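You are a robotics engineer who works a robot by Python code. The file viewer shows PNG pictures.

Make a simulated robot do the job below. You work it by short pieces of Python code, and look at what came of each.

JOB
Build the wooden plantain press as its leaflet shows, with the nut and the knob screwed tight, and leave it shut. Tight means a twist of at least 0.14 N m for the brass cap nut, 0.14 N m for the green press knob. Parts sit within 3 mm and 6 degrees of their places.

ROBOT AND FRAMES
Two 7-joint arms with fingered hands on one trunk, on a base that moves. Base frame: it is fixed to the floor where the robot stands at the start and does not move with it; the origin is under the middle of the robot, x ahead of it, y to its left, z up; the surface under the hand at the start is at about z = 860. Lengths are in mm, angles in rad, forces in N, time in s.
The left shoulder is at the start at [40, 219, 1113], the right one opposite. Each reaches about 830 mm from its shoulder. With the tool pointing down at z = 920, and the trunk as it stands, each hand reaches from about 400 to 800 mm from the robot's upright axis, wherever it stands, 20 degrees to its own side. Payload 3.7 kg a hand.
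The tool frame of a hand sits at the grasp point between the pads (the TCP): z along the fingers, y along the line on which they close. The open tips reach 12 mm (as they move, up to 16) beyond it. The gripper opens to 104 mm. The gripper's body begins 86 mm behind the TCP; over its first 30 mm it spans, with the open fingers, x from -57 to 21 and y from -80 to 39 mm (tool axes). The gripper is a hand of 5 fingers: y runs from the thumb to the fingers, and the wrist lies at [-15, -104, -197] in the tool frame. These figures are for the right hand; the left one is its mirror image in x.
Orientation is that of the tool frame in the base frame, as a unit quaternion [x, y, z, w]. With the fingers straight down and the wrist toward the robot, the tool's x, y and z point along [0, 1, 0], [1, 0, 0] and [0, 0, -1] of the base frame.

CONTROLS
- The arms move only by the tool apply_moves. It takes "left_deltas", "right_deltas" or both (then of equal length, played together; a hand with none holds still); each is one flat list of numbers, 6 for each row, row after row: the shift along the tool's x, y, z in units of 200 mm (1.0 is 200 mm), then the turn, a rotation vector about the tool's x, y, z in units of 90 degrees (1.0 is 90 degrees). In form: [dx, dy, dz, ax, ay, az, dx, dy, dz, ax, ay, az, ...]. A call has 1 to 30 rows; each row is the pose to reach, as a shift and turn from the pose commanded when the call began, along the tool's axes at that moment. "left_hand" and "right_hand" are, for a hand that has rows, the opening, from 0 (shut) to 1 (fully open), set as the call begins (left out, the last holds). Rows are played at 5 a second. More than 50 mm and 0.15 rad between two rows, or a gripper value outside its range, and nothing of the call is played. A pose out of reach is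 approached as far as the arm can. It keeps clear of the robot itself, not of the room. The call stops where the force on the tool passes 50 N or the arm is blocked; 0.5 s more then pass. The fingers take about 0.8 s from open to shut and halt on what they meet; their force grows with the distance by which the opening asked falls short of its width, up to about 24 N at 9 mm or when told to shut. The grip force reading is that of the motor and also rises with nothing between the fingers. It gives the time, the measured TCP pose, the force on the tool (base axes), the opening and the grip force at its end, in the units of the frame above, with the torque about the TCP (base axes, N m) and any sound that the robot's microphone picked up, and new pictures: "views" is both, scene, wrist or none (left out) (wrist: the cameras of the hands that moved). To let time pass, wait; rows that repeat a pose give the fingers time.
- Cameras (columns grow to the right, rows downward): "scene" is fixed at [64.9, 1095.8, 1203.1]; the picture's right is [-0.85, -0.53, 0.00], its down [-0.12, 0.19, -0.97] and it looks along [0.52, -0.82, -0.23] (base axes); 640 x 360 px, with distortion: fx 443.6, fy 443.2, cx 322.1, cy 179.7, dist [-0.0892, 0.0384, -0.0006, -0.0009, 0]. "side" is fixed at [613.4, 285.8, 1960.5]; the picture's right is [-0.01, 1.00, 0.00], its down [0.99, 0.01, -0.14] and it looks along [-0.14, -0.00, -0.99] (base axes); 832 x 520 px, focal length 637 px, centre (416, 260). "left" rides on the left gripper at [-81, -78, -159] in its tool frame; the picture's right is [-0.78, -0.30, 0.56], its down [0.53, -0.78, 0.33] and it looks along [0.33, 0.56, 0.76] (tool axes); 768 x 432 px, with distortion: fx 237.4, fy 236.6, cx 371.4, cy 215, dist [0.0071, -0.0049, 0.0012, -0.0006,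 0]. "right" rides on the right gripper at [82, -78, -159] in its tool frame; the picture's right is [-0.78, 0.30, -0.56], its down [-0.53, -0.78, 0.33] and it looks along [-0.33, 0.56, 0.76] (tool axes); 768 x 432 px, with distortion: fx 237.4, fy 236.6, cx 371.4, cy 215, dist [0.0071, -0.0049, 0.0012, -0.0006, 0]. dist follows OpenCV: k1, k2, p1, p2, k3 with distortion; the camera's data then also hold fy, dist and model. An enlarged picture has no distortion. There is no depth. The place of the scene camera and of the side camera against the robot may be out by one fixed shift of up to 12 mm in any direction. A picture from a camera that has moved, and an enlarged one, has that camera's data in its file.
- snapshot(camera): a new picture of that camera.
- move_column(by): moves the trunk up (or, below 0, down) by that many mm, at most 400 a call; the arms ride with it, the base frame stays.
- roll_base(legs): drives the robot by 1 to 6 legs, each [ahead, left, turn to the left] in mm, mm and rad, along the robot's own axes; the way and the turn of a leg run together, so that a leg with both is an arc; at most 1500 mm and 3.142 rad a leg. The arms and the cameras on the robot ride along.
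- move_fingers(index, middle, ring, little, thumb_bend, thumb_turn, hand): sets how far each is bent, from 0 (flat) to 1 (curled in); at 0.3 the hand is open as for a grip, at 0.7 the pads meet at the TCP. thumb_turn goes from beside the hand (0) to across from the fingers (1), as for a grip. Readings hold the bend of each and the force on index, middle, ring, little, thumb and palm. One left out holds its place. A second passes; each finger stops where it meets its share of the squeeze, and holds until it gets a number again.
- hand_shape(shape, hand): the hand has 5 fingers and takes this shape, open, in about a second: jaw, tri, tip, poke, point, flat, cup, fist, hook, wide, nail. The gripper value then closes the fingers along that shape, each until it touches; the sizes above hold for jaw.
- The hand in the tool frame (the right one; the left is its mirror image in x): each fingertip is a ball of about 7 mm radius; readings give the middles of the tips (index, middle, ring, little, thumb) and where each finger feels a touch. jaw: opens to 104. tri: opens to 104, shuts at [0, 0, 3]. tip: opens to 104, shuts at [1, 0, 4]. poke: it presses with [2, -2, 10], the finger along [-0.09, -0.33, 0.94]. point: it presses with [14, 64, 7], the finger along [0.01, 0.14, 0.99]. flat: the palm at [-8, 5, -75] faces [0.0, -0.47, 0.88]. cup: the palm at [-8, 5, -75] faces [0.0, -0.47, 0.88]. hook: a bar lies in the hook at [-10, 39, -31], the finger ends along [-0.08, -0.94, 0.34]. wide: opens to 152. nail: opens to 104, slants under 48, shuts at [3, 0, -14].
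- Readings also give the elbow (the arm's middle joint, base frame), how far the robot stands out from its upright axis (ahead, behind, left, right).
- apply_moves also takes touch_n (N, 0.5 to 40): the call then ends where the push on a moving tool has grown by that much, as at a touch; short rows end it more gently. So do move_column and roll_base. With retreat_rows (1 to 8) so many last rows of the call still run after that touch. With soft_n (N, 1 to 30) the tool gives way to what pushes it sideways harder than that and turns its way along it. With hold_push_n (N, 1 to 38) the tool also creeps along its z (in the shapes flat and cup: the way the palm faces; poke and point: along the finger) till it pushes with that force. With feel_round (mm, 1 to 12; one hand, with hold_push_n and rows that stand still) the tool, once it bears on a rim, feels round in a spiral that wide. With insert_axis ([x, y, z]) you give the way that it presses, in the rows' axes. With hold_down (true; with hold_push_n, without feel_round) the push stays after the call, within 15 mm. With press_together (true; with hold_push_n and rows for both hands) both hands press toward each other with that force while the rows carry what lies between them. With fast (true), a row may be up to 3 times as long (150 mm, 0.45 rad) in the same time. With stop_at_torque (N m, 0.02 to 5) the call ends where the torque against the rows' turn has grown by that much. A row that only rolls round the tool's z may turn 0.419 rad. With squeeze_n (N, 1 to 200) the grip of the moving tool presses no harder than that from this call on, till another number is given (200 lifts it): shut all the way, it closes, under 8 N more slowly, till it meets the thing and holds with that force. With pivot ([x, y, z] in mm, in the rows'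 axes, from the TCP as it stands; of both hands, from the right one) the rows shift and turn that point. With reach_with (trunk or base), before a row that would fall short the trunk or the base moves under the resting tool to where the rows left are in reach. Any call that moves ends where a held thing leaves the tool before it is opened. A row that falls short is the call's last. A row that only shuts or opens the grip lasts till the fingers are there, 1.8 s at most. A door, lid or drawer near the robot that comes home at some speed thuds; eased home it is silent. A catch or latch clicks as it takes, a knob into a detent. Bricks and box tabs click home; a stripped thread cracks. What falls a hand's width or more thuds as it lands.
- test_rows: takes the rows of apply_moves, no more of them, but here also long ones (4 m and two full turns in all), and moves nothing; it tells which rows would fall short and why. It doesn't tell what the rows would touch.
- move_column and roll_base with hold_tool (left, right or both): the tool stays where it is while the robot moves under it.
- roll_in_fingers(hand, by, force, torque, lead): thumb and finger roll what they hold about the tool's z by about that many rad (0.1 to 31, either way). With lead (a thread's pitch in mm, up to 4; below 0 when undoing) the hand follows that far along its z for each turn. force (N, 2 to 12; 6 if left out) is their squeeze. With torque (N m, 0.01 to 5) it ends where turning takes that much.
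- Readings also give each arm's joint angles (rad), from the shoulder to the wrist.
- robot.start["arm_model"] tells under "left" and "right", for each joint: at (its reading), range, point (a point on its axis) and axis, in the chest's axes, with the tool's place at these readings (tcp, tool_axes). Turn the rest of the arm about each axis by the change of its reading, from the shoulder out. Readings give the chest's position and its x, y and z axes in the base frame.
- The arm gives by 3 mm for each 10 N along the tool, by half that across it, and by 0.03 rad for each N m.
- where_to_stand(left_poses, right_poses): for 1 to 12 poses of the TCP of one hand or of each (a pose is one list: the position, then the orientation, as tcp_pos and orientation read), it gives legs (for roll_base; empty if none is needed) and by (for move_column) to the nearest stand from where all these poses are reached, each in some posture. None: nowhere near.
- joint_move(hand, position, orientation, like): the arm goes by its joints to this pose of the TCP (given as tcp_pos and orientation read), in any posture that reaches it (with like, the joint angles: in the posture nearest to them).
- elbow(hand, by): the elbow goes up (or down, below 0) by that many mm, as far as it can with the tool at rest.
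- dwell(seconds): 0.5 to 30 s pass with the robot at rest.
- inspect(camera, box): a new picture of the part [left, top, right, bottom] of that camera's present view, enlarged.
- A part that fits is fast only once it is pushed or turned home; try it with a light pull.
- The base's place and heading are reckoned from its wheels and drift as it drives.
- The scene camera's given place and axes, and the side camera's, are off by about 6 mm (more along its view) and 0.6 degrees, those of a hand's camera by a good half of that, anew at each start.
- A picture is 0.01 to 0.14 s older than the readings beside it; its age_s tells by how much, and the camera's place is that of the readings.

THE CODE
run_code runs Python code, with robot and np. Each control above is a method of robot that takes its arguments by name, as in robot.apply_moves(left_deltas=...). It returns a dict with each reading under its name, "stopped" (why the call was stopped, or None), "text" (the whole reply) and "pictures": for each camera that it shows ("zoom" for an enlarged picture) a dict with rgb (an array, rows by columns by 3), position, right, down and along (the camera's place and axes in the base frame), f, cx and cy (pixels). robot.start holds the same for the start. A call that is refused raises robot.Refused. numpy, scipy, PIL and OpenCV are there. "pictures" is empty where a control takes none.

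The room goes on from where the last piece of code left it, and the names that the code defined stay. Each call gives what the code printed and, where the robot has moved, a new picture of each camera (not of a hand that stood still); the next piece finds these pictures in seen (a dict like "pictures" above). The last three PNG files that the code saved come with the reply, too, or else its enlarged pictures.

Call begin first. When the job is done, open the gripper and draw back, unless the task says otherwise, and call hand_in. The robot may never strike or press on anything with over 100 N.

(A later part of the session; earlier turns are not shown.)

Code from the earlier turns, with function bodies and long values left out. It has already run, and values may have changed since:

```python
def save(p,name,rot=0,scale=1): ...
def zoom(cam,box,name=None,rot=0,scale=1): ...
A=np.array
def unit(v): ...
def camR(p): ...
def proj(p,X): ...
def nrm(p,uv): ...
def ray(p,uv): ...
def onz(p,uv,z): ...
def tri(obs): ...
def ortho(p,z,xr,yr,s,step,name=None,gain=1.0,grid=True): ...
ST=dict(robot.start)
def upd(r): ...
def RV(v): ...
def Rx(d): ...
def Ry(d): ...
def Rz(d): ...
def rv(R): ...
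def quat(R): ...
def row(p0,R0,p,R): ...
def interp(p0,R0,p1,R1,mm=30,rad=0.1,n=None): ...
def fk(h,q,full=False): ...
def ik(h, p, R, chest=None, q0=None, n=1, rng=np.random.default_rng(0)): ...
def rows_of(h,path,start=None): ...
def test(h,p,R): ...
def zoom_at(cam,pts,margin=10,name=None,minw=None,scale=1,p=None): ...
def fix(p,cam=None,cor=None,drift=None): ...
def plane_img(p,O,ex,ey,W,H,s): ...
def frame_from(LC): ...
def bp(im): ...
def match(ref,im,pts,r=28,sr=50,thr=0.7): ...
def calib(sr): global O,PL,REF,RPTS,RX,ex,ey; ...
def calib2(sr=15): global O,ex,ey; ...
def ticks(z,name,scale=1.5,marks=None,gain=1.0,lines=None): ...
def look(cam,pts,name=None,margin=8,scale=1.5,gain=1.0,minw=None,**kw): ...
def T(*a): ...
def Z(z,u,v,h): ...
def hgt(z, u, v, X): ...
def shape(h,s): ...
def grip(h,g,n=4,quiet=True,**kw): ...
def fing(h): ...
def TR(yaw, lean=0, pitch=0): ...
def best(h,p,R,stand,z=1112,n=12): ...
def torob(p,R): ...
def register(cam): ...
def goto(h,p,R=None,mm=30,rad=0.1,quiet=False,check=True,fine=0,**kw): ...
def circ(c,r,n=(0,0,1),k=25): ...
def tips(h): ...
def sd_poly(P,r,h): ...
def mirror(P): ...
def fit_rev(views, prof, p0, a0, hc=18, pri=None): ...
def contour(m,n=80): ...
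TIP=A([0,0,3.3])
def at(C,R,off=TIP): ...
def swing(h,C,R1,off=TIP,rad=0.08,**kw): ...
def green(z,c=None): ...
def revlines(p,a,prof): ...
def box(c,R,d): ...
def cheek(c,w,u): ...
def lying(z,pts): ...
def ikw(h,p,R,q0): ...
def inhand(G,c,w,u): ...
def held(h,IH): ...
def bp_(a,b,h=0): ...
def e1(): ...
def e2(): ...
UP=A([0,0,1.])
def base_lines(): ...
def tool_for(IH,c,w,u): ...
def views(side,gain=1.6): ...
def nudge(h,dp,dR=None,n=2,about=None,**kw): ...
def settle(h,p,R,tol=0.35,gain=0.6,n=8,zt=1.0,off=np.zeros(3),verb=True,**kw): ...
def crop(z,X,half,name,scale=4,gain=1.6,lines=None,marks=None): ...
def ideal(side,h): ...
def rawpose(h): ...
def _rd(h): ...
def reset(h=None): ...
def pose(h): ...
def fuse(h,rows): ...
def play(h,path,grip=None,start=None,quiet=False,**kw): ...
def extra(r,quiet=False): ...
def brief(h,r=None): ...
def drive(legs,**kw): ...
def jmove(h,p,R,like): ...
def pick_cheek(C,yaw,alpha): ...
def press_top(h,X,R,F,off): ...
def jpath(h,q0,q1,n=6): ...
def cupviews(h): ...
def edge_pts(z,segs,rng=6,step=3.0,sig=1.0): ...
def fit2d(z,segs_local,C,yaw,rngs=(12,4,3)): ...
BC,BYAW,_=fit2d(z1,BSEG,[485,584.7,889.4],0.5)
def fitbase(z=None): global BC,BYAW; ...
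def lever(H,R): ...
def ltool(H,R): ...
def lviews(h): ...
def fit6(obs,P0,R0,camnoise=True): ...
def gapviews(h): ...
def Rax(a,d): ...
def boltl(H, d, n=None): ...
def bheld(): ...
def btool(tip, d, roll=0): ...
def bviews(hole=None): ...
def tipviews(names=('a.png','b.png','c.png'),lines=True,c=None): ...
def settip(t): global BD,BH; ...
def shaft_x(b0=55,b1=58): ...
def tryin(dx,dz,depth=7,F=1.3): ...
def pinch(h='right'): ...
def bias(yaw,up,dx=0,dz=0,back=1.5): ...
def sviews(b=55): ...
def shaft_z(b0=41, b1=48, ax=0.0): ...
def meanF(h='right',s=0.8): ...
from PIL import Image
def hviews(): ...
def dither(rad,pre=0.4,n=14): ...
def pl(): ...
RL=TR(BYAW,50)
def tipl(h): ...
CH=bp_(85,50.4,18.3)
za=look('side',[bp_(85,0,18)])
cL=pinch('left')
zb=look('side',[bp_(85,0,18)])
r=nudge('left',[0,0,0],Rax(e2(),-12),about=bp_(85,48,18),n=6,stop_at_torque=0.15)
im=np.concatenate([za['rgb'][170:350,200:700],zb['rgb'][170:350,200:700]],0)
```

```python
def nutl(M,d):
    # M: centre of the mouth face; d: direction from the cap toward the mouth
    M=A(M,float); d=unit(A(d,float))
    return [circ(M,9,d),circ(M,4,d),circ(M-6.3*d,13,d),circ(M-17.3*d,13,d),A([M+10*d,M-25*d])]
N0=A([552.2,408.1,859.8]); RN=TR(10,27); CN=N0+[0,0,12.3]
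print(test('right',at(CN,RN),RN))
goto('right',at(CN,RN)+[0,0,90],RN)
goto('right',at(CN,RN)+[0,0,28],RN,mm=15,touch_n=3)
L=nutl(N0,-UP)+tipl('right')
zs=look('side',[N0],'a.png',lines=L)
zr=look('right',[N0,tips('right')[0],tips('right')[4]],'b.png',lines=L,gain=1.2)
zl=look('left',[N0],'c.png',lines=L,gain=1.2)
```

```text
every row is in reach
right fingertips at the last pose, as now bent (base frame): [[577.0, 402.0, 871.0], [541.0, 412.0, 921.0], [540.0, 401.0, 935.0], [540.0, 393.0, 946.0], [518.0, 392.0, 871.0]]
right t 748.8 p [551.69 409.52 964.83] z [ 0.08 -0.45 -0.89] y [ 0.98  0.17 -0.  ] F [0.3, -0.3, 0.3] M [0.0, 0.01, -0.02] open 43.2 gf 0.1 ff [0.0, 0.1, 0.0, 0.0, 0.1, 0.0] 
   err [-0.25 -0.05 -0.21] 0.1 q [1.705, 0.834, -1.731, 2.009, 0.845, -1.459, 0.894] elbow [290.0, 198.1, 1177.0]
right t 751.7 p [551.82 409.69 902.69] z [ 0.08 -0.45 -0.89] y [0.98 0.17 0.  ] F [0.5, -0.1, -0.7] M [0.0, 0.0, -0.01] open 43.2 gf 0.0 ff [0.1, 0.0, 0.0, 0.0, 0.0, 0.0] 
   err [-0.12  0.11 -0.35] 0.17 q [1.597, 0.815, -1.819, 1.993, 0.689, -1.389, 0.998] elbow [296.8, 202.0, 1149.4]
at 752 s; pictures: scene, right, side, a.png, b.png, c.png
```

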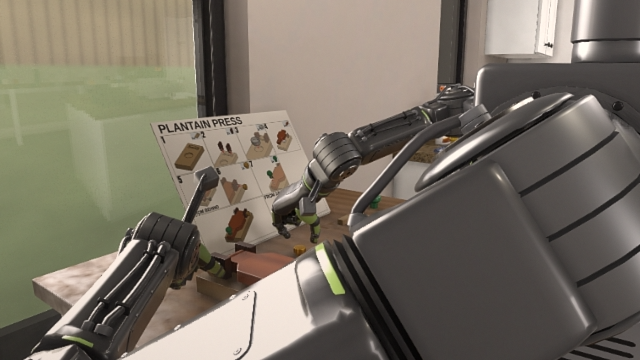

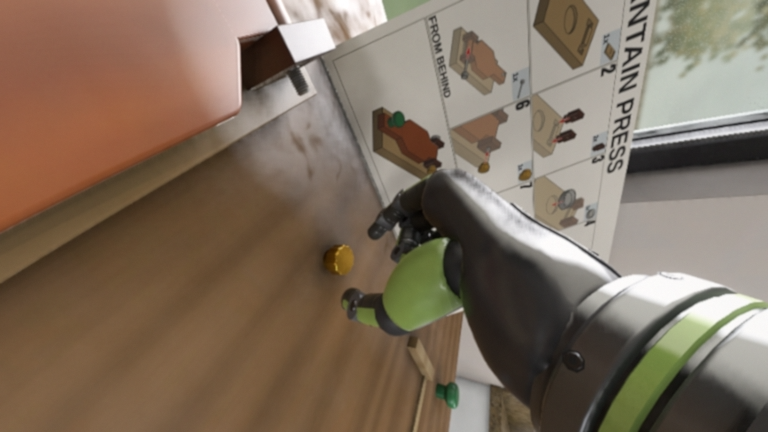

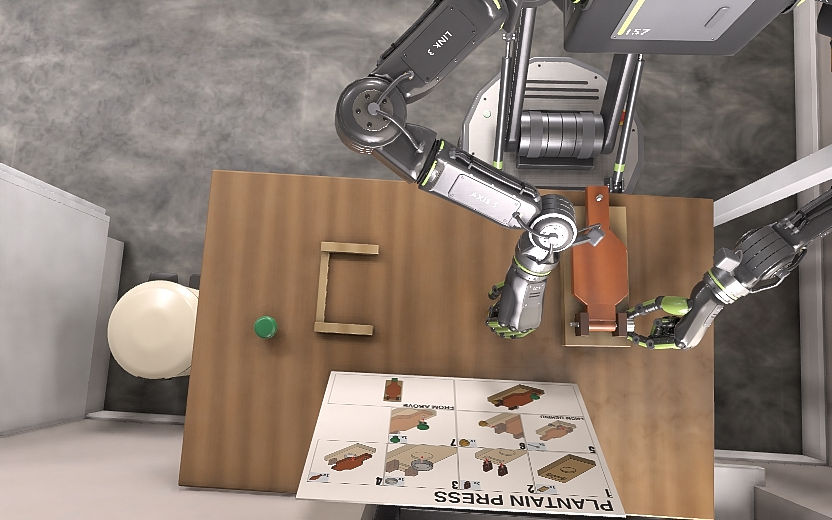

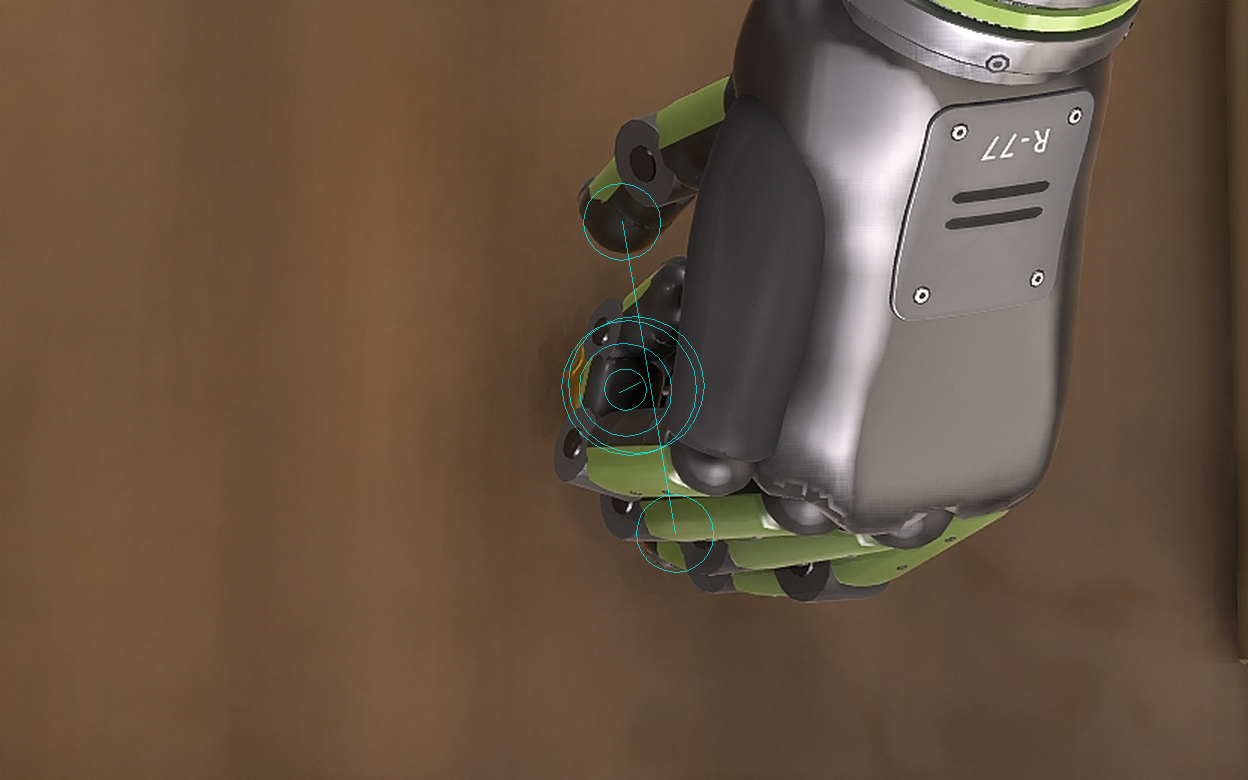

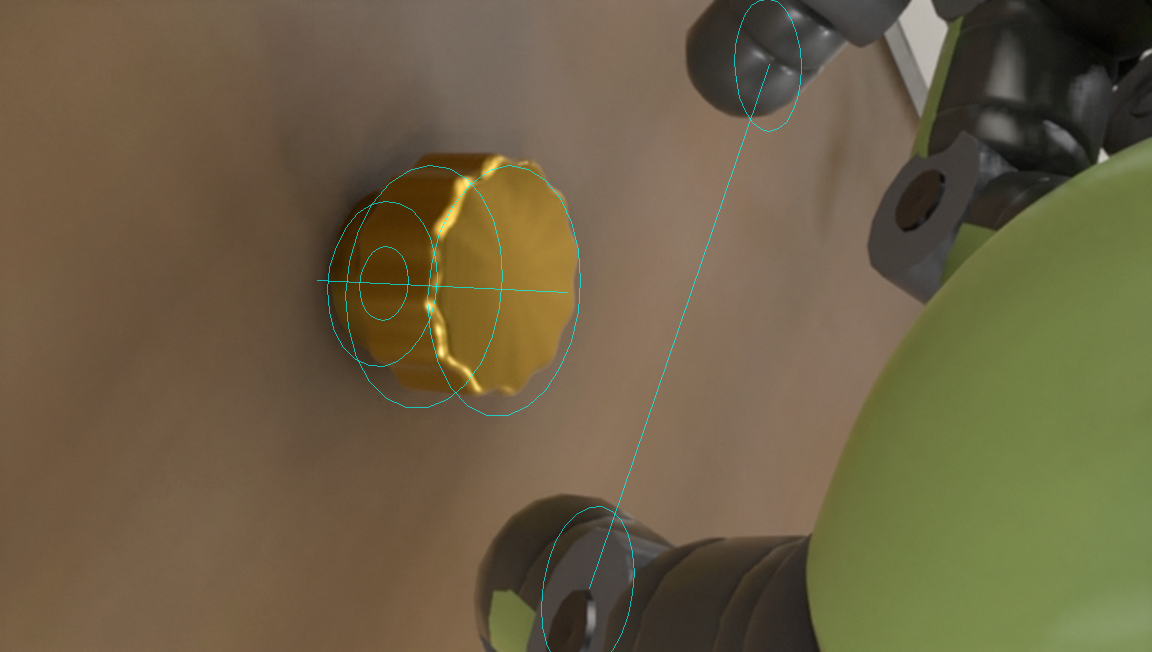

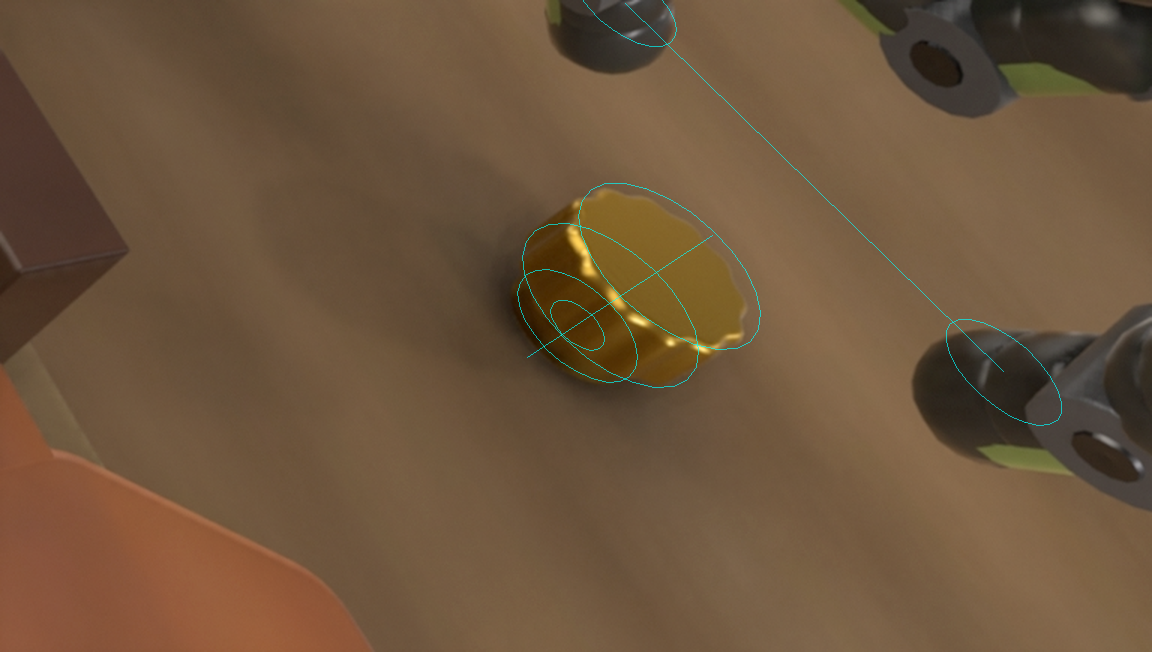

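```python
CN=N0+[0.6,0.2,12.8]
grip('right',0.36,n=3)
goto('right',at(CN,RN),RN,mm=6,touch_n=2)
zr=look('right',[N0,tips('right')[0],tips('right')[4]],'a.png',lines=nutl(N0,-UP)+tipl('right'),gain=1.2)
grip('right',0.0,n=7,squeeze_n=7); brief('right'); print(ST['right_fingertips'],ST['right_touch'])
grip('right',0.0,n=4,squeeze_n=14); brief('right'); print(ST['right_fingertips'],ST['right_touch'])
p,R=pose('right'); NM=R.T@(N0+[0.3,0,0]-p); ND=R.T@(-UP); print(NM,ND)
def nheld():
    p,R=pose('right'); return p+R@NM,R@ND
nudge('right',[0,0,20],n=4); brief('right')
L=nutl(*nheld())+tipl('right')
zr=look('right',[nheld()[0],tips('right')[0],tips('right')[4]],'b.png',lines=L,gain=1.2)
zl=look('left',[nheld()[0]],'c.png',lines=L,gain=1.2)
```

```text
right t 754.2 p [552.43 409.49 875.13] z [ 0.08 -0.45 -0.89] y [ 0.98  0.17 -0.  ] F [0.3, -0.3, -0.7] M [-0.02, -0.05, 0.0] open 36.5 gf 0.1 ff [0.0, 0.0, 0.1, 0.0, 0.0, 0.0] 
   err [-0.11 -0.29 -0.41] 0.05 q [1.538, 0.799, -1.836, 1.96, 0.635, -1.361, 1.021] elbow [295.8, 203.3, 1134.0]
right t 756.4 p [552.43 409.49 875.13] z [ 0.08 -0.45 -0.89] y [ 0.98  0.17 -0.  ] F [0.5, 0.7, -0.4] M [0.02, -0.05, -0.03] open 23.3 gf 7.3 ff [5.3, 0.0, 0.0, 0.0, 5.4, 0.0] 
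[[0.4, 18.0, 4.1], [-8.3, -2.7, -56.4], [-24.4, -6.1, -63.0], [-36.5, -7.7, -67.8], [0.2, -16.9, 1.4]] [[1.5, 13.1, 3.7], None, None, None, [-0.6, -11.4, 3.2]]
right t 757.3 p [552.43 409.49 875.13] z [ 0.08 -0.45 -0.89] y [ 0.98  0.17 -0.  ] F [0.2, -0.6, 0.6] M [0.04, -0.01, -0.01] open 21.6 gf 13.9 ff [12.1, 0.0, 0.1, 0.1, 12.0, 0.0] 
[[0.3, 17.6, 3.2], [-7.9, -2.8, -59.3], [-24.6, -4.6, -65.7], [-37.1, -5.6, -70.0], [0.1, -16.1, 3.4]] [[1.2, 12.5, 2.2], None, None, None, [-1.4, -11.1, 2.9]]
[ 5.74 -0.16 14.28] [0.45 0.   0.89]
right t 758.5 p [552.44 409.63 895.36] z [ 0.08 -0.45 -0.89] y [ 0.98  0.17 -0.  ] F [-0.7, 0.0, 0.3] M [0.04, 0.01, 0.01] open 21.6 gf 13.7 ff [11.9, 0.0, 0.1, 0.0, 12.0, 0.0]
at 759 s; pictures: scene, right, side, a.png, b.png, c.png
```

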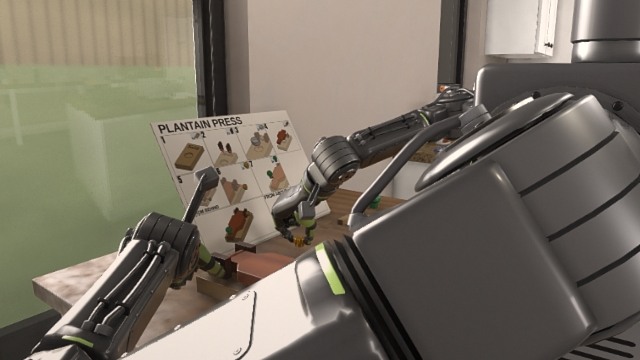

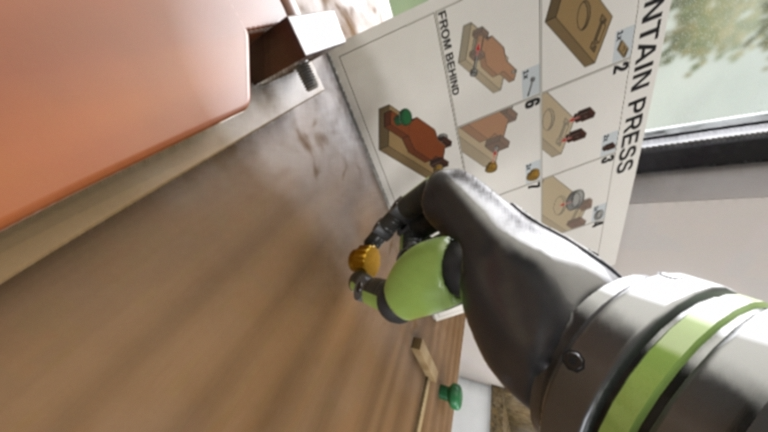

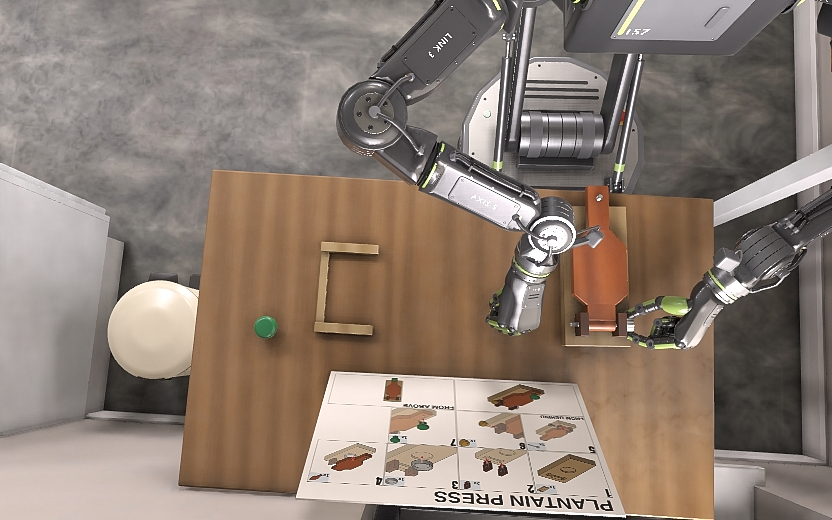

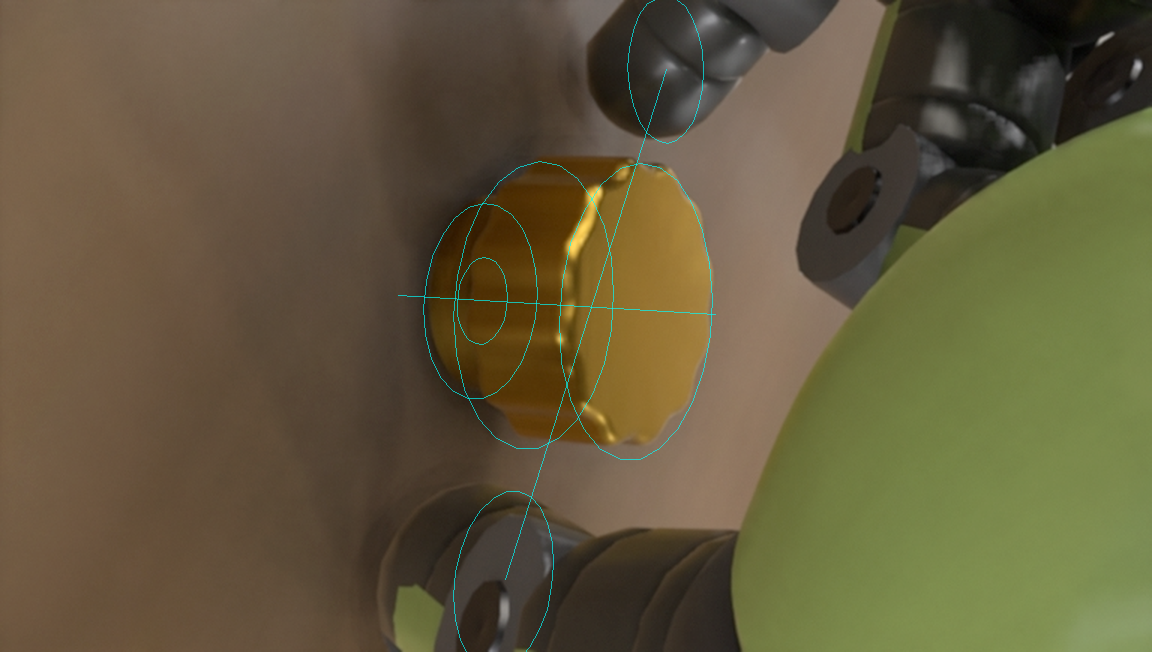

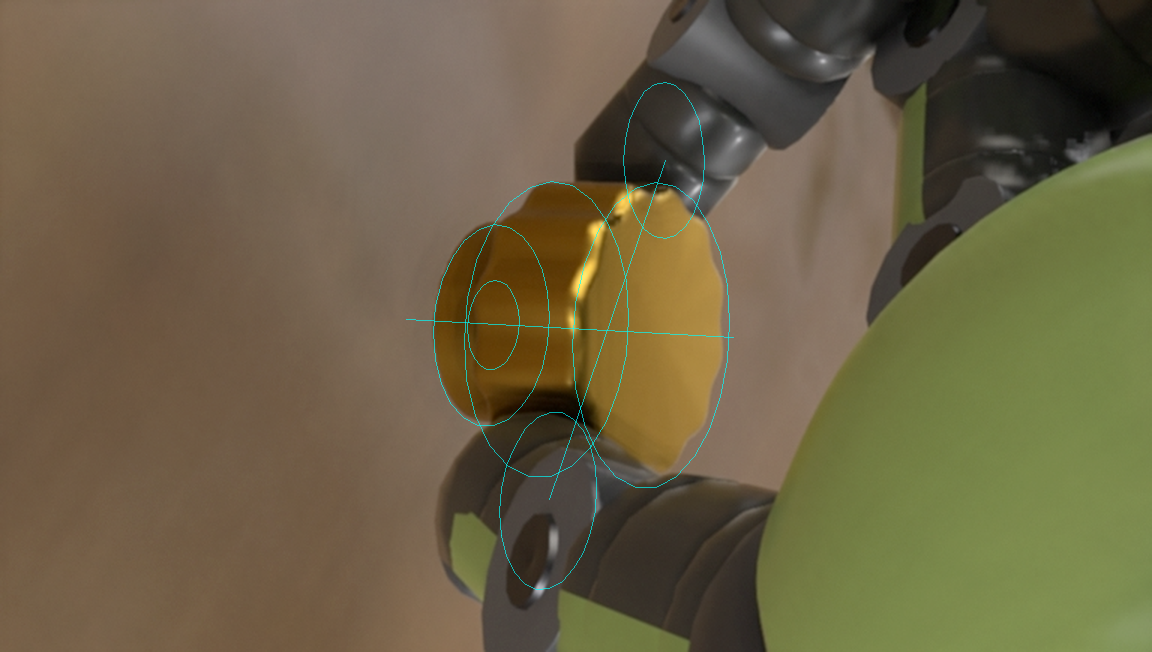

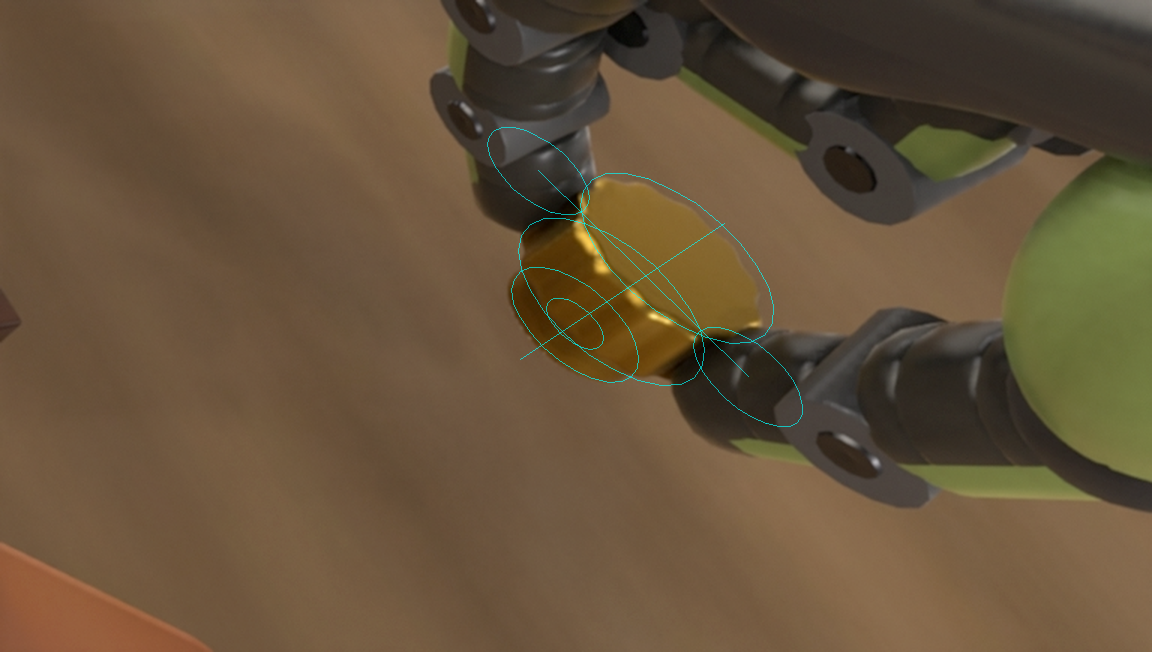

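```python
def ntool(M,roll=0):
    R0=TR(BYAW,-63); d0=R0@ND; R=Rax(e2(),roll)@RV(np.cross(d0,e2()))@R0
    return A(M,float)-R@NM,R
fitbase()
nudge('right',[0,0,40],n=3)
p,R=ntool(bp_(85,-90,45)); swing('right',p+R@TIP,R,rad=0.08,quiet=True)
q=ST['right_joint angles']
for roll in (-28,-14,0,14,28):
    p,R=ntool(bp_(85,-45,18),roll); print(roll,'wrist',(p+R@[-15,-104,-197]).round(),'low',min((p+R@A(v))[2] for v in [(-58,35,-70),(-52,30,-35),(-58,-50,-110),(-58,40,-100)]).round(),end=' '); ikw('right',p,R,q)
p,R=ntool(bp_(85,-62,18)); goto('right',p,R,mm=10,touch_n=2)
def nviews(lines=True):
    M,d=nheld(); L=(nutl(M,d)+[A([bp_(85,-80,18),bp_(85,-20,18)]),circ(bp_(85,-50,18),3.5,e2())]+ideal(-1,0)[:2]) if lines else None
    c=bp_(85,-55,18)
    zs=crop(look('side',[c]),c,100,'a.png',4,gain=1.4,lines=L)
    zr=look('right',[bp_(85,-38,18),M-20*d],'b.png',lines=L,gain=1.4)
    return zs,zr
zs,zr=nviews()
```

```text
base [484.56 581.39 889.4 ] -0.37 0.27
   q [0.963, 1.089, -1.22, 1.688, 2.206, -0.361, 0.262] elbow [200.7, 150.0, 1064.1]
-28 wrist [440. 339. 927.] low 884.0 ik 0.0001 [ 0.37  0.76 -0.59  1.68  2.22 -0.32 -0.5 ] [167. 210. 936.] 0.64
-14 wrist [449. 339. 958.] low 887.0 ik 0.0 [ 0.68  0.94 -1.    1.71  2.16 -0.19 -0.05] [ 199.  173. 1003.] 0.7
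0 wrist [464. 339. 985.] low 878.0 ik 0.0 [ 1.04  1.   -1.4   1.7   2.09 -0.21  0.38] [ 229.  163. 1059.] 0.77
14 wrist [ 486.  339. 1008.] low 872.0 ik 0.0 [ 1.16  0.97 -1.47  1.64  1.99 -0.4   0.71] [ 245.  168. 1076.] 0.87
28 wrist [ 513.  339. 1025.] low 868.0 ik 0.0 [ 1.23  0.92 -1.48  1.55  2.03 -0.63  0.87] [ 263.  178. 1083.] 0.83
right t 766.5 p [569.23 503.45 908.91] z [ 0.01  0.89 -0.45] y [ 1.   -0.01  0.  ] F [0.0, 0.1, -1.1] M [-0.02, 0.03, -0.03] open 21.5 gf 13.9 ff [11.9, 0.1, 0.0, 0.1, 11.9, 0.1] 
   err [ 0.   -0.07  0.13] 0.08 q [0.946, 1.023, -1.271, 1.682, 2.142, -0.279, 0.291] elbow [215.5, 162.7, 1052.2]
at 766 s; pictures: scene, right, side, a.png, b.png
```

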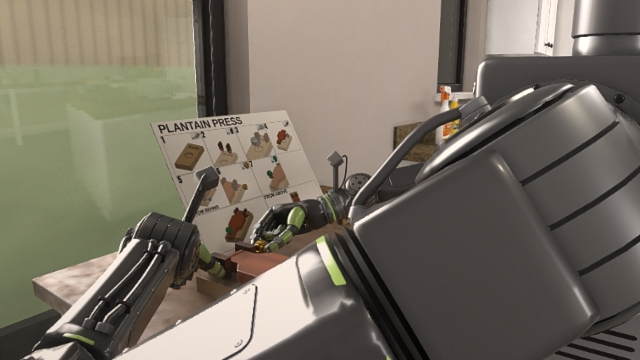

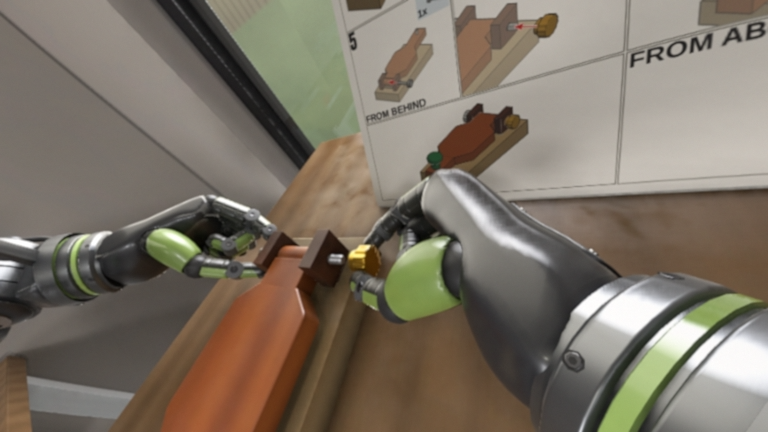

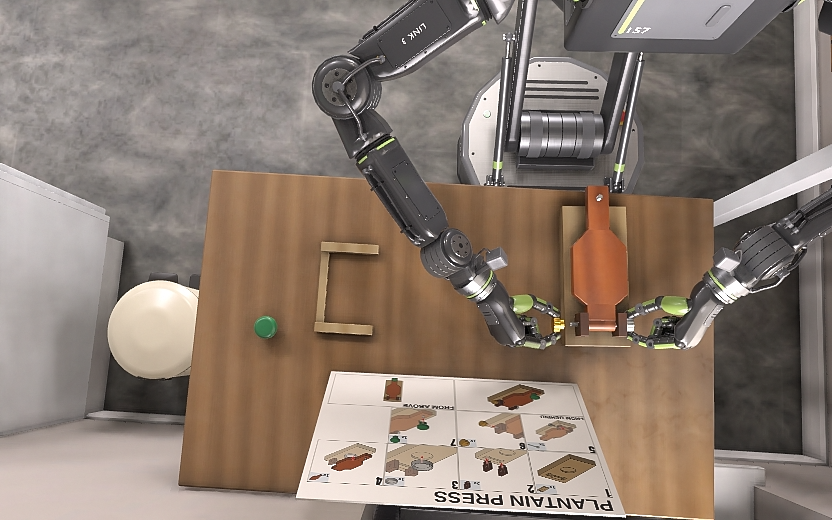

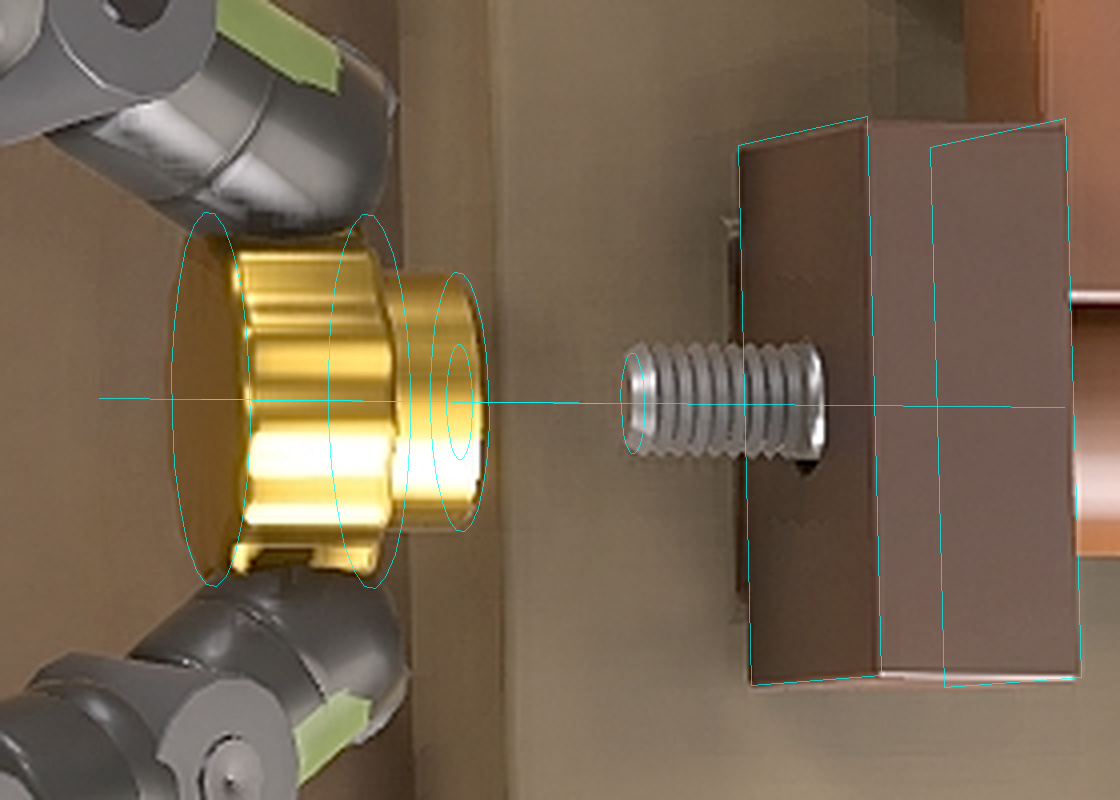

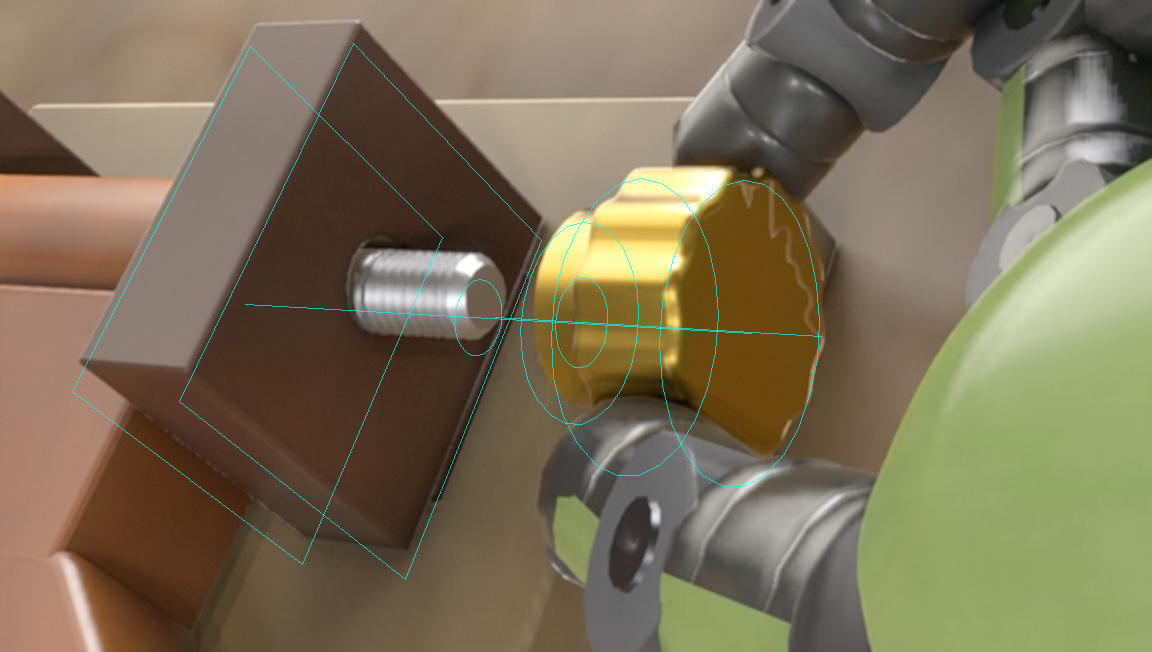

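```python
nudge('right',[0,0,1.2]+8*e2(),n=4,touch_n=1.5)
p,R=pose('right'); NM=NM+R.T@A([0,0,-1.2]); print((nheld()[0]-BC)@e1(),(nheld()[0]-BC)@e2(),(nheld()[0]-BC)[2])
zs,zr=nviews()
M,d=nheld(); L=nutl(M,d)+ideal(-1,0)[:2]
zc=crop(look('scene',[M]),M-8*d,70,'c.png',6,gain=1.5,lines=L)
```

```text
84.93159236307473 -54.01795359295677 18.118126715998187
at 768 s; pictures: scene, right, side, a.png, b.png, c.png
```

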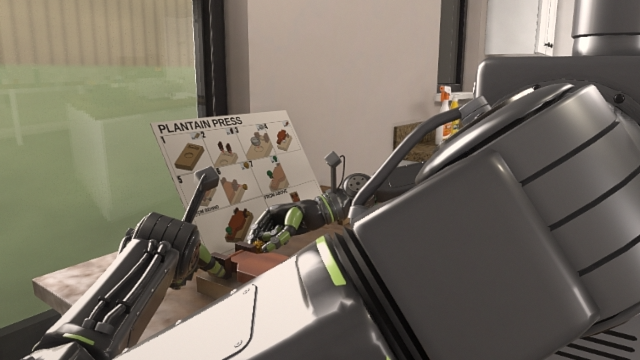

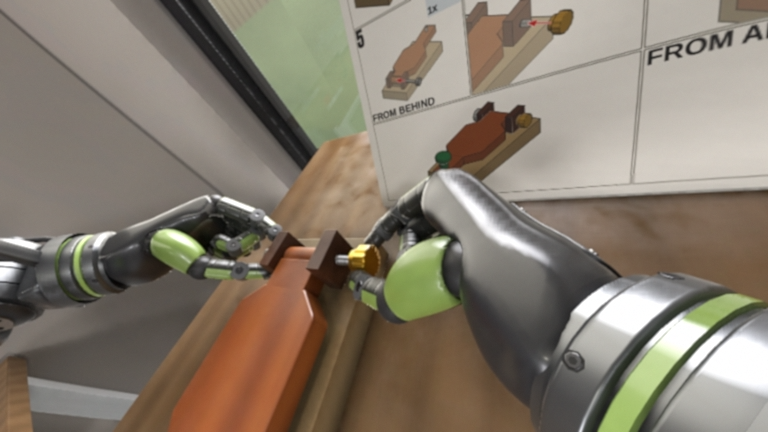

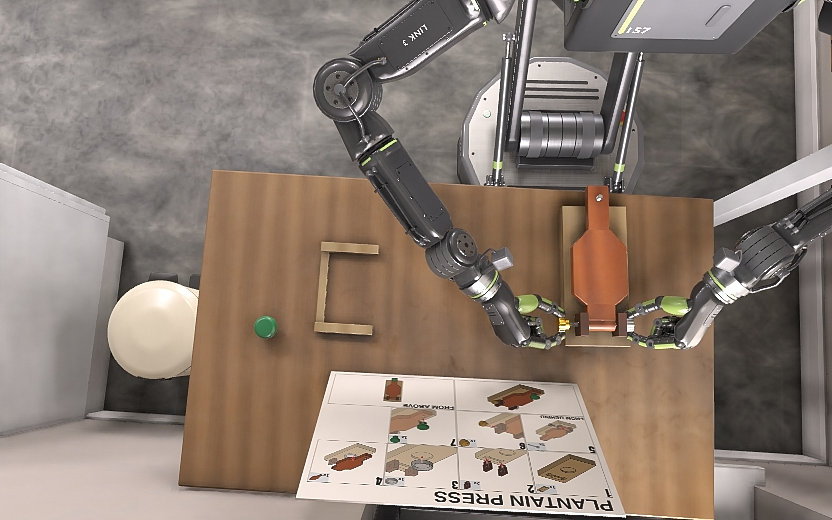

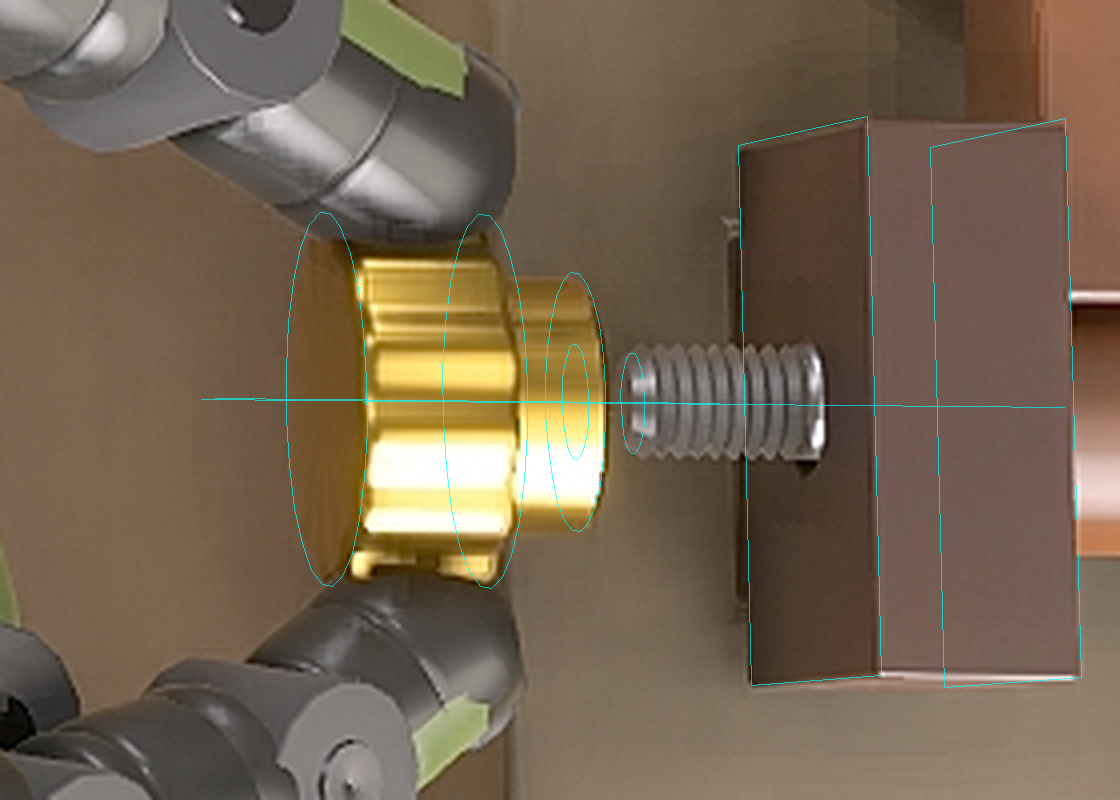

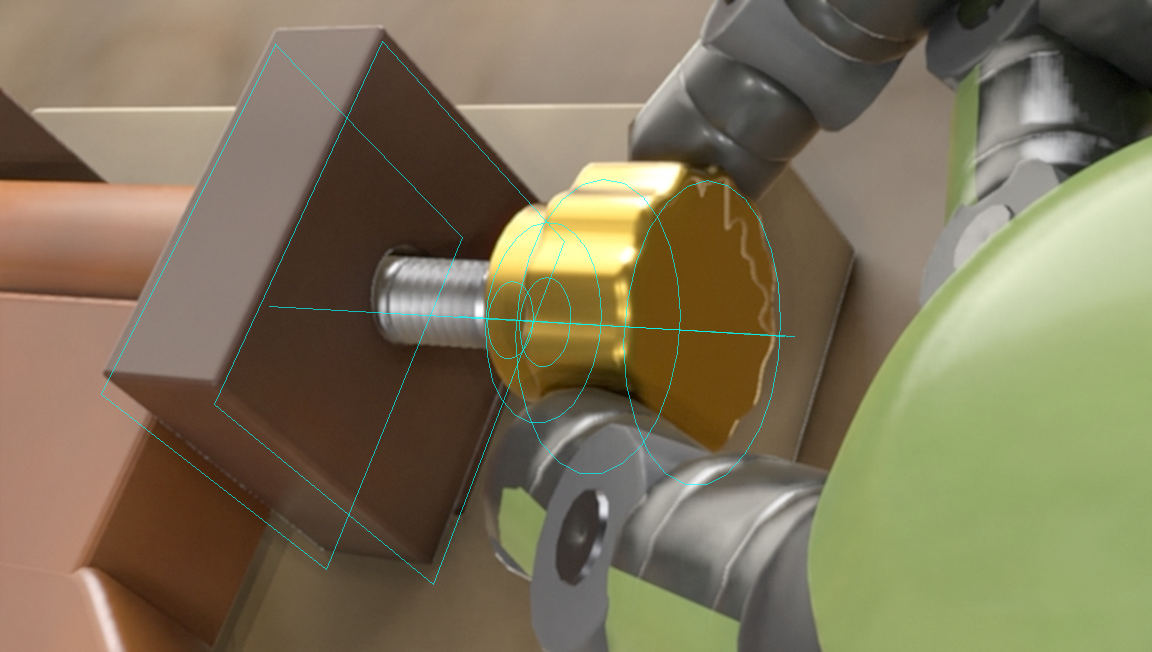

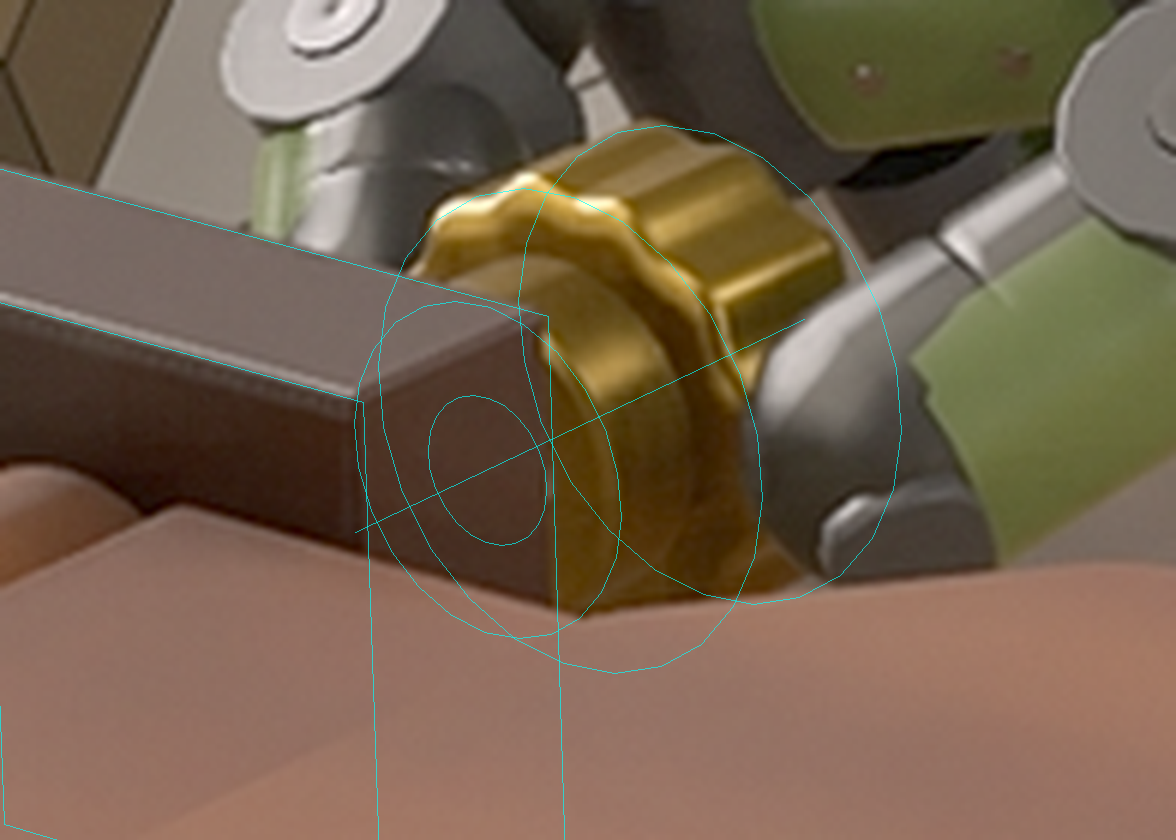

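```python
def nstate(tag=''):
    M,d=nheld(); m=M-BC; print(tag,'mouth a,b,h',round(m@e1(),2),round(m@e2(),2),round(m[2],2),'F',ST['right_contact_force'],'M',ST['right_moment'],'| L F',ST['left_contact_force'],'M',ST['left_moment'],'ff',ST['right_finger forces'][0],ST['right_finger forces'][4])
nudge('right',[-0.2,0,-0.3],n=2)
r=nudge('right',12*e2(),n=24,touch_n=1.5); nstate()
print([l for l in r['text'].split('\n') if 'sound' in l.lower() or 'click' in l.lower()])
zs,zr=nviews()
```

```text
right t 773.7 p [569.83 521.93 910.2 ] z [ 0.01  0.89 -0.45] y [ 1.   -0.01  0.  ] F [0.6, 0.1, 0.4] M [-0.01, 0.0, 0.02] open 20.7 gf 14.3 ff [12.4, 0.0, 0.0, 0.0, 12.4, 0.0] STOP stopped in row 24 (right hand): the force on the tool changed by as much as was asked; the
   >> left_touch: [[0.3, 11.8, 4.0], -, -, -, [-0.2, -10.8, 3.5]] | right_touch: [[0.6, 14.0, 3.3], -, -, -, [-0.8, -10.5, 3.4]]
 mouth a,b,h 85.48 -43.58 18.29 F [0.6, 0.1, 0.4] M [-0.01, 0.0, 0.02] | L F [0.4, 1.5, 0.2] M [-0.01, 0.02, 0.04] ff 12.4 12.4
[]
at 774 s; pictures: scene, right, side, a.png, b.png
```

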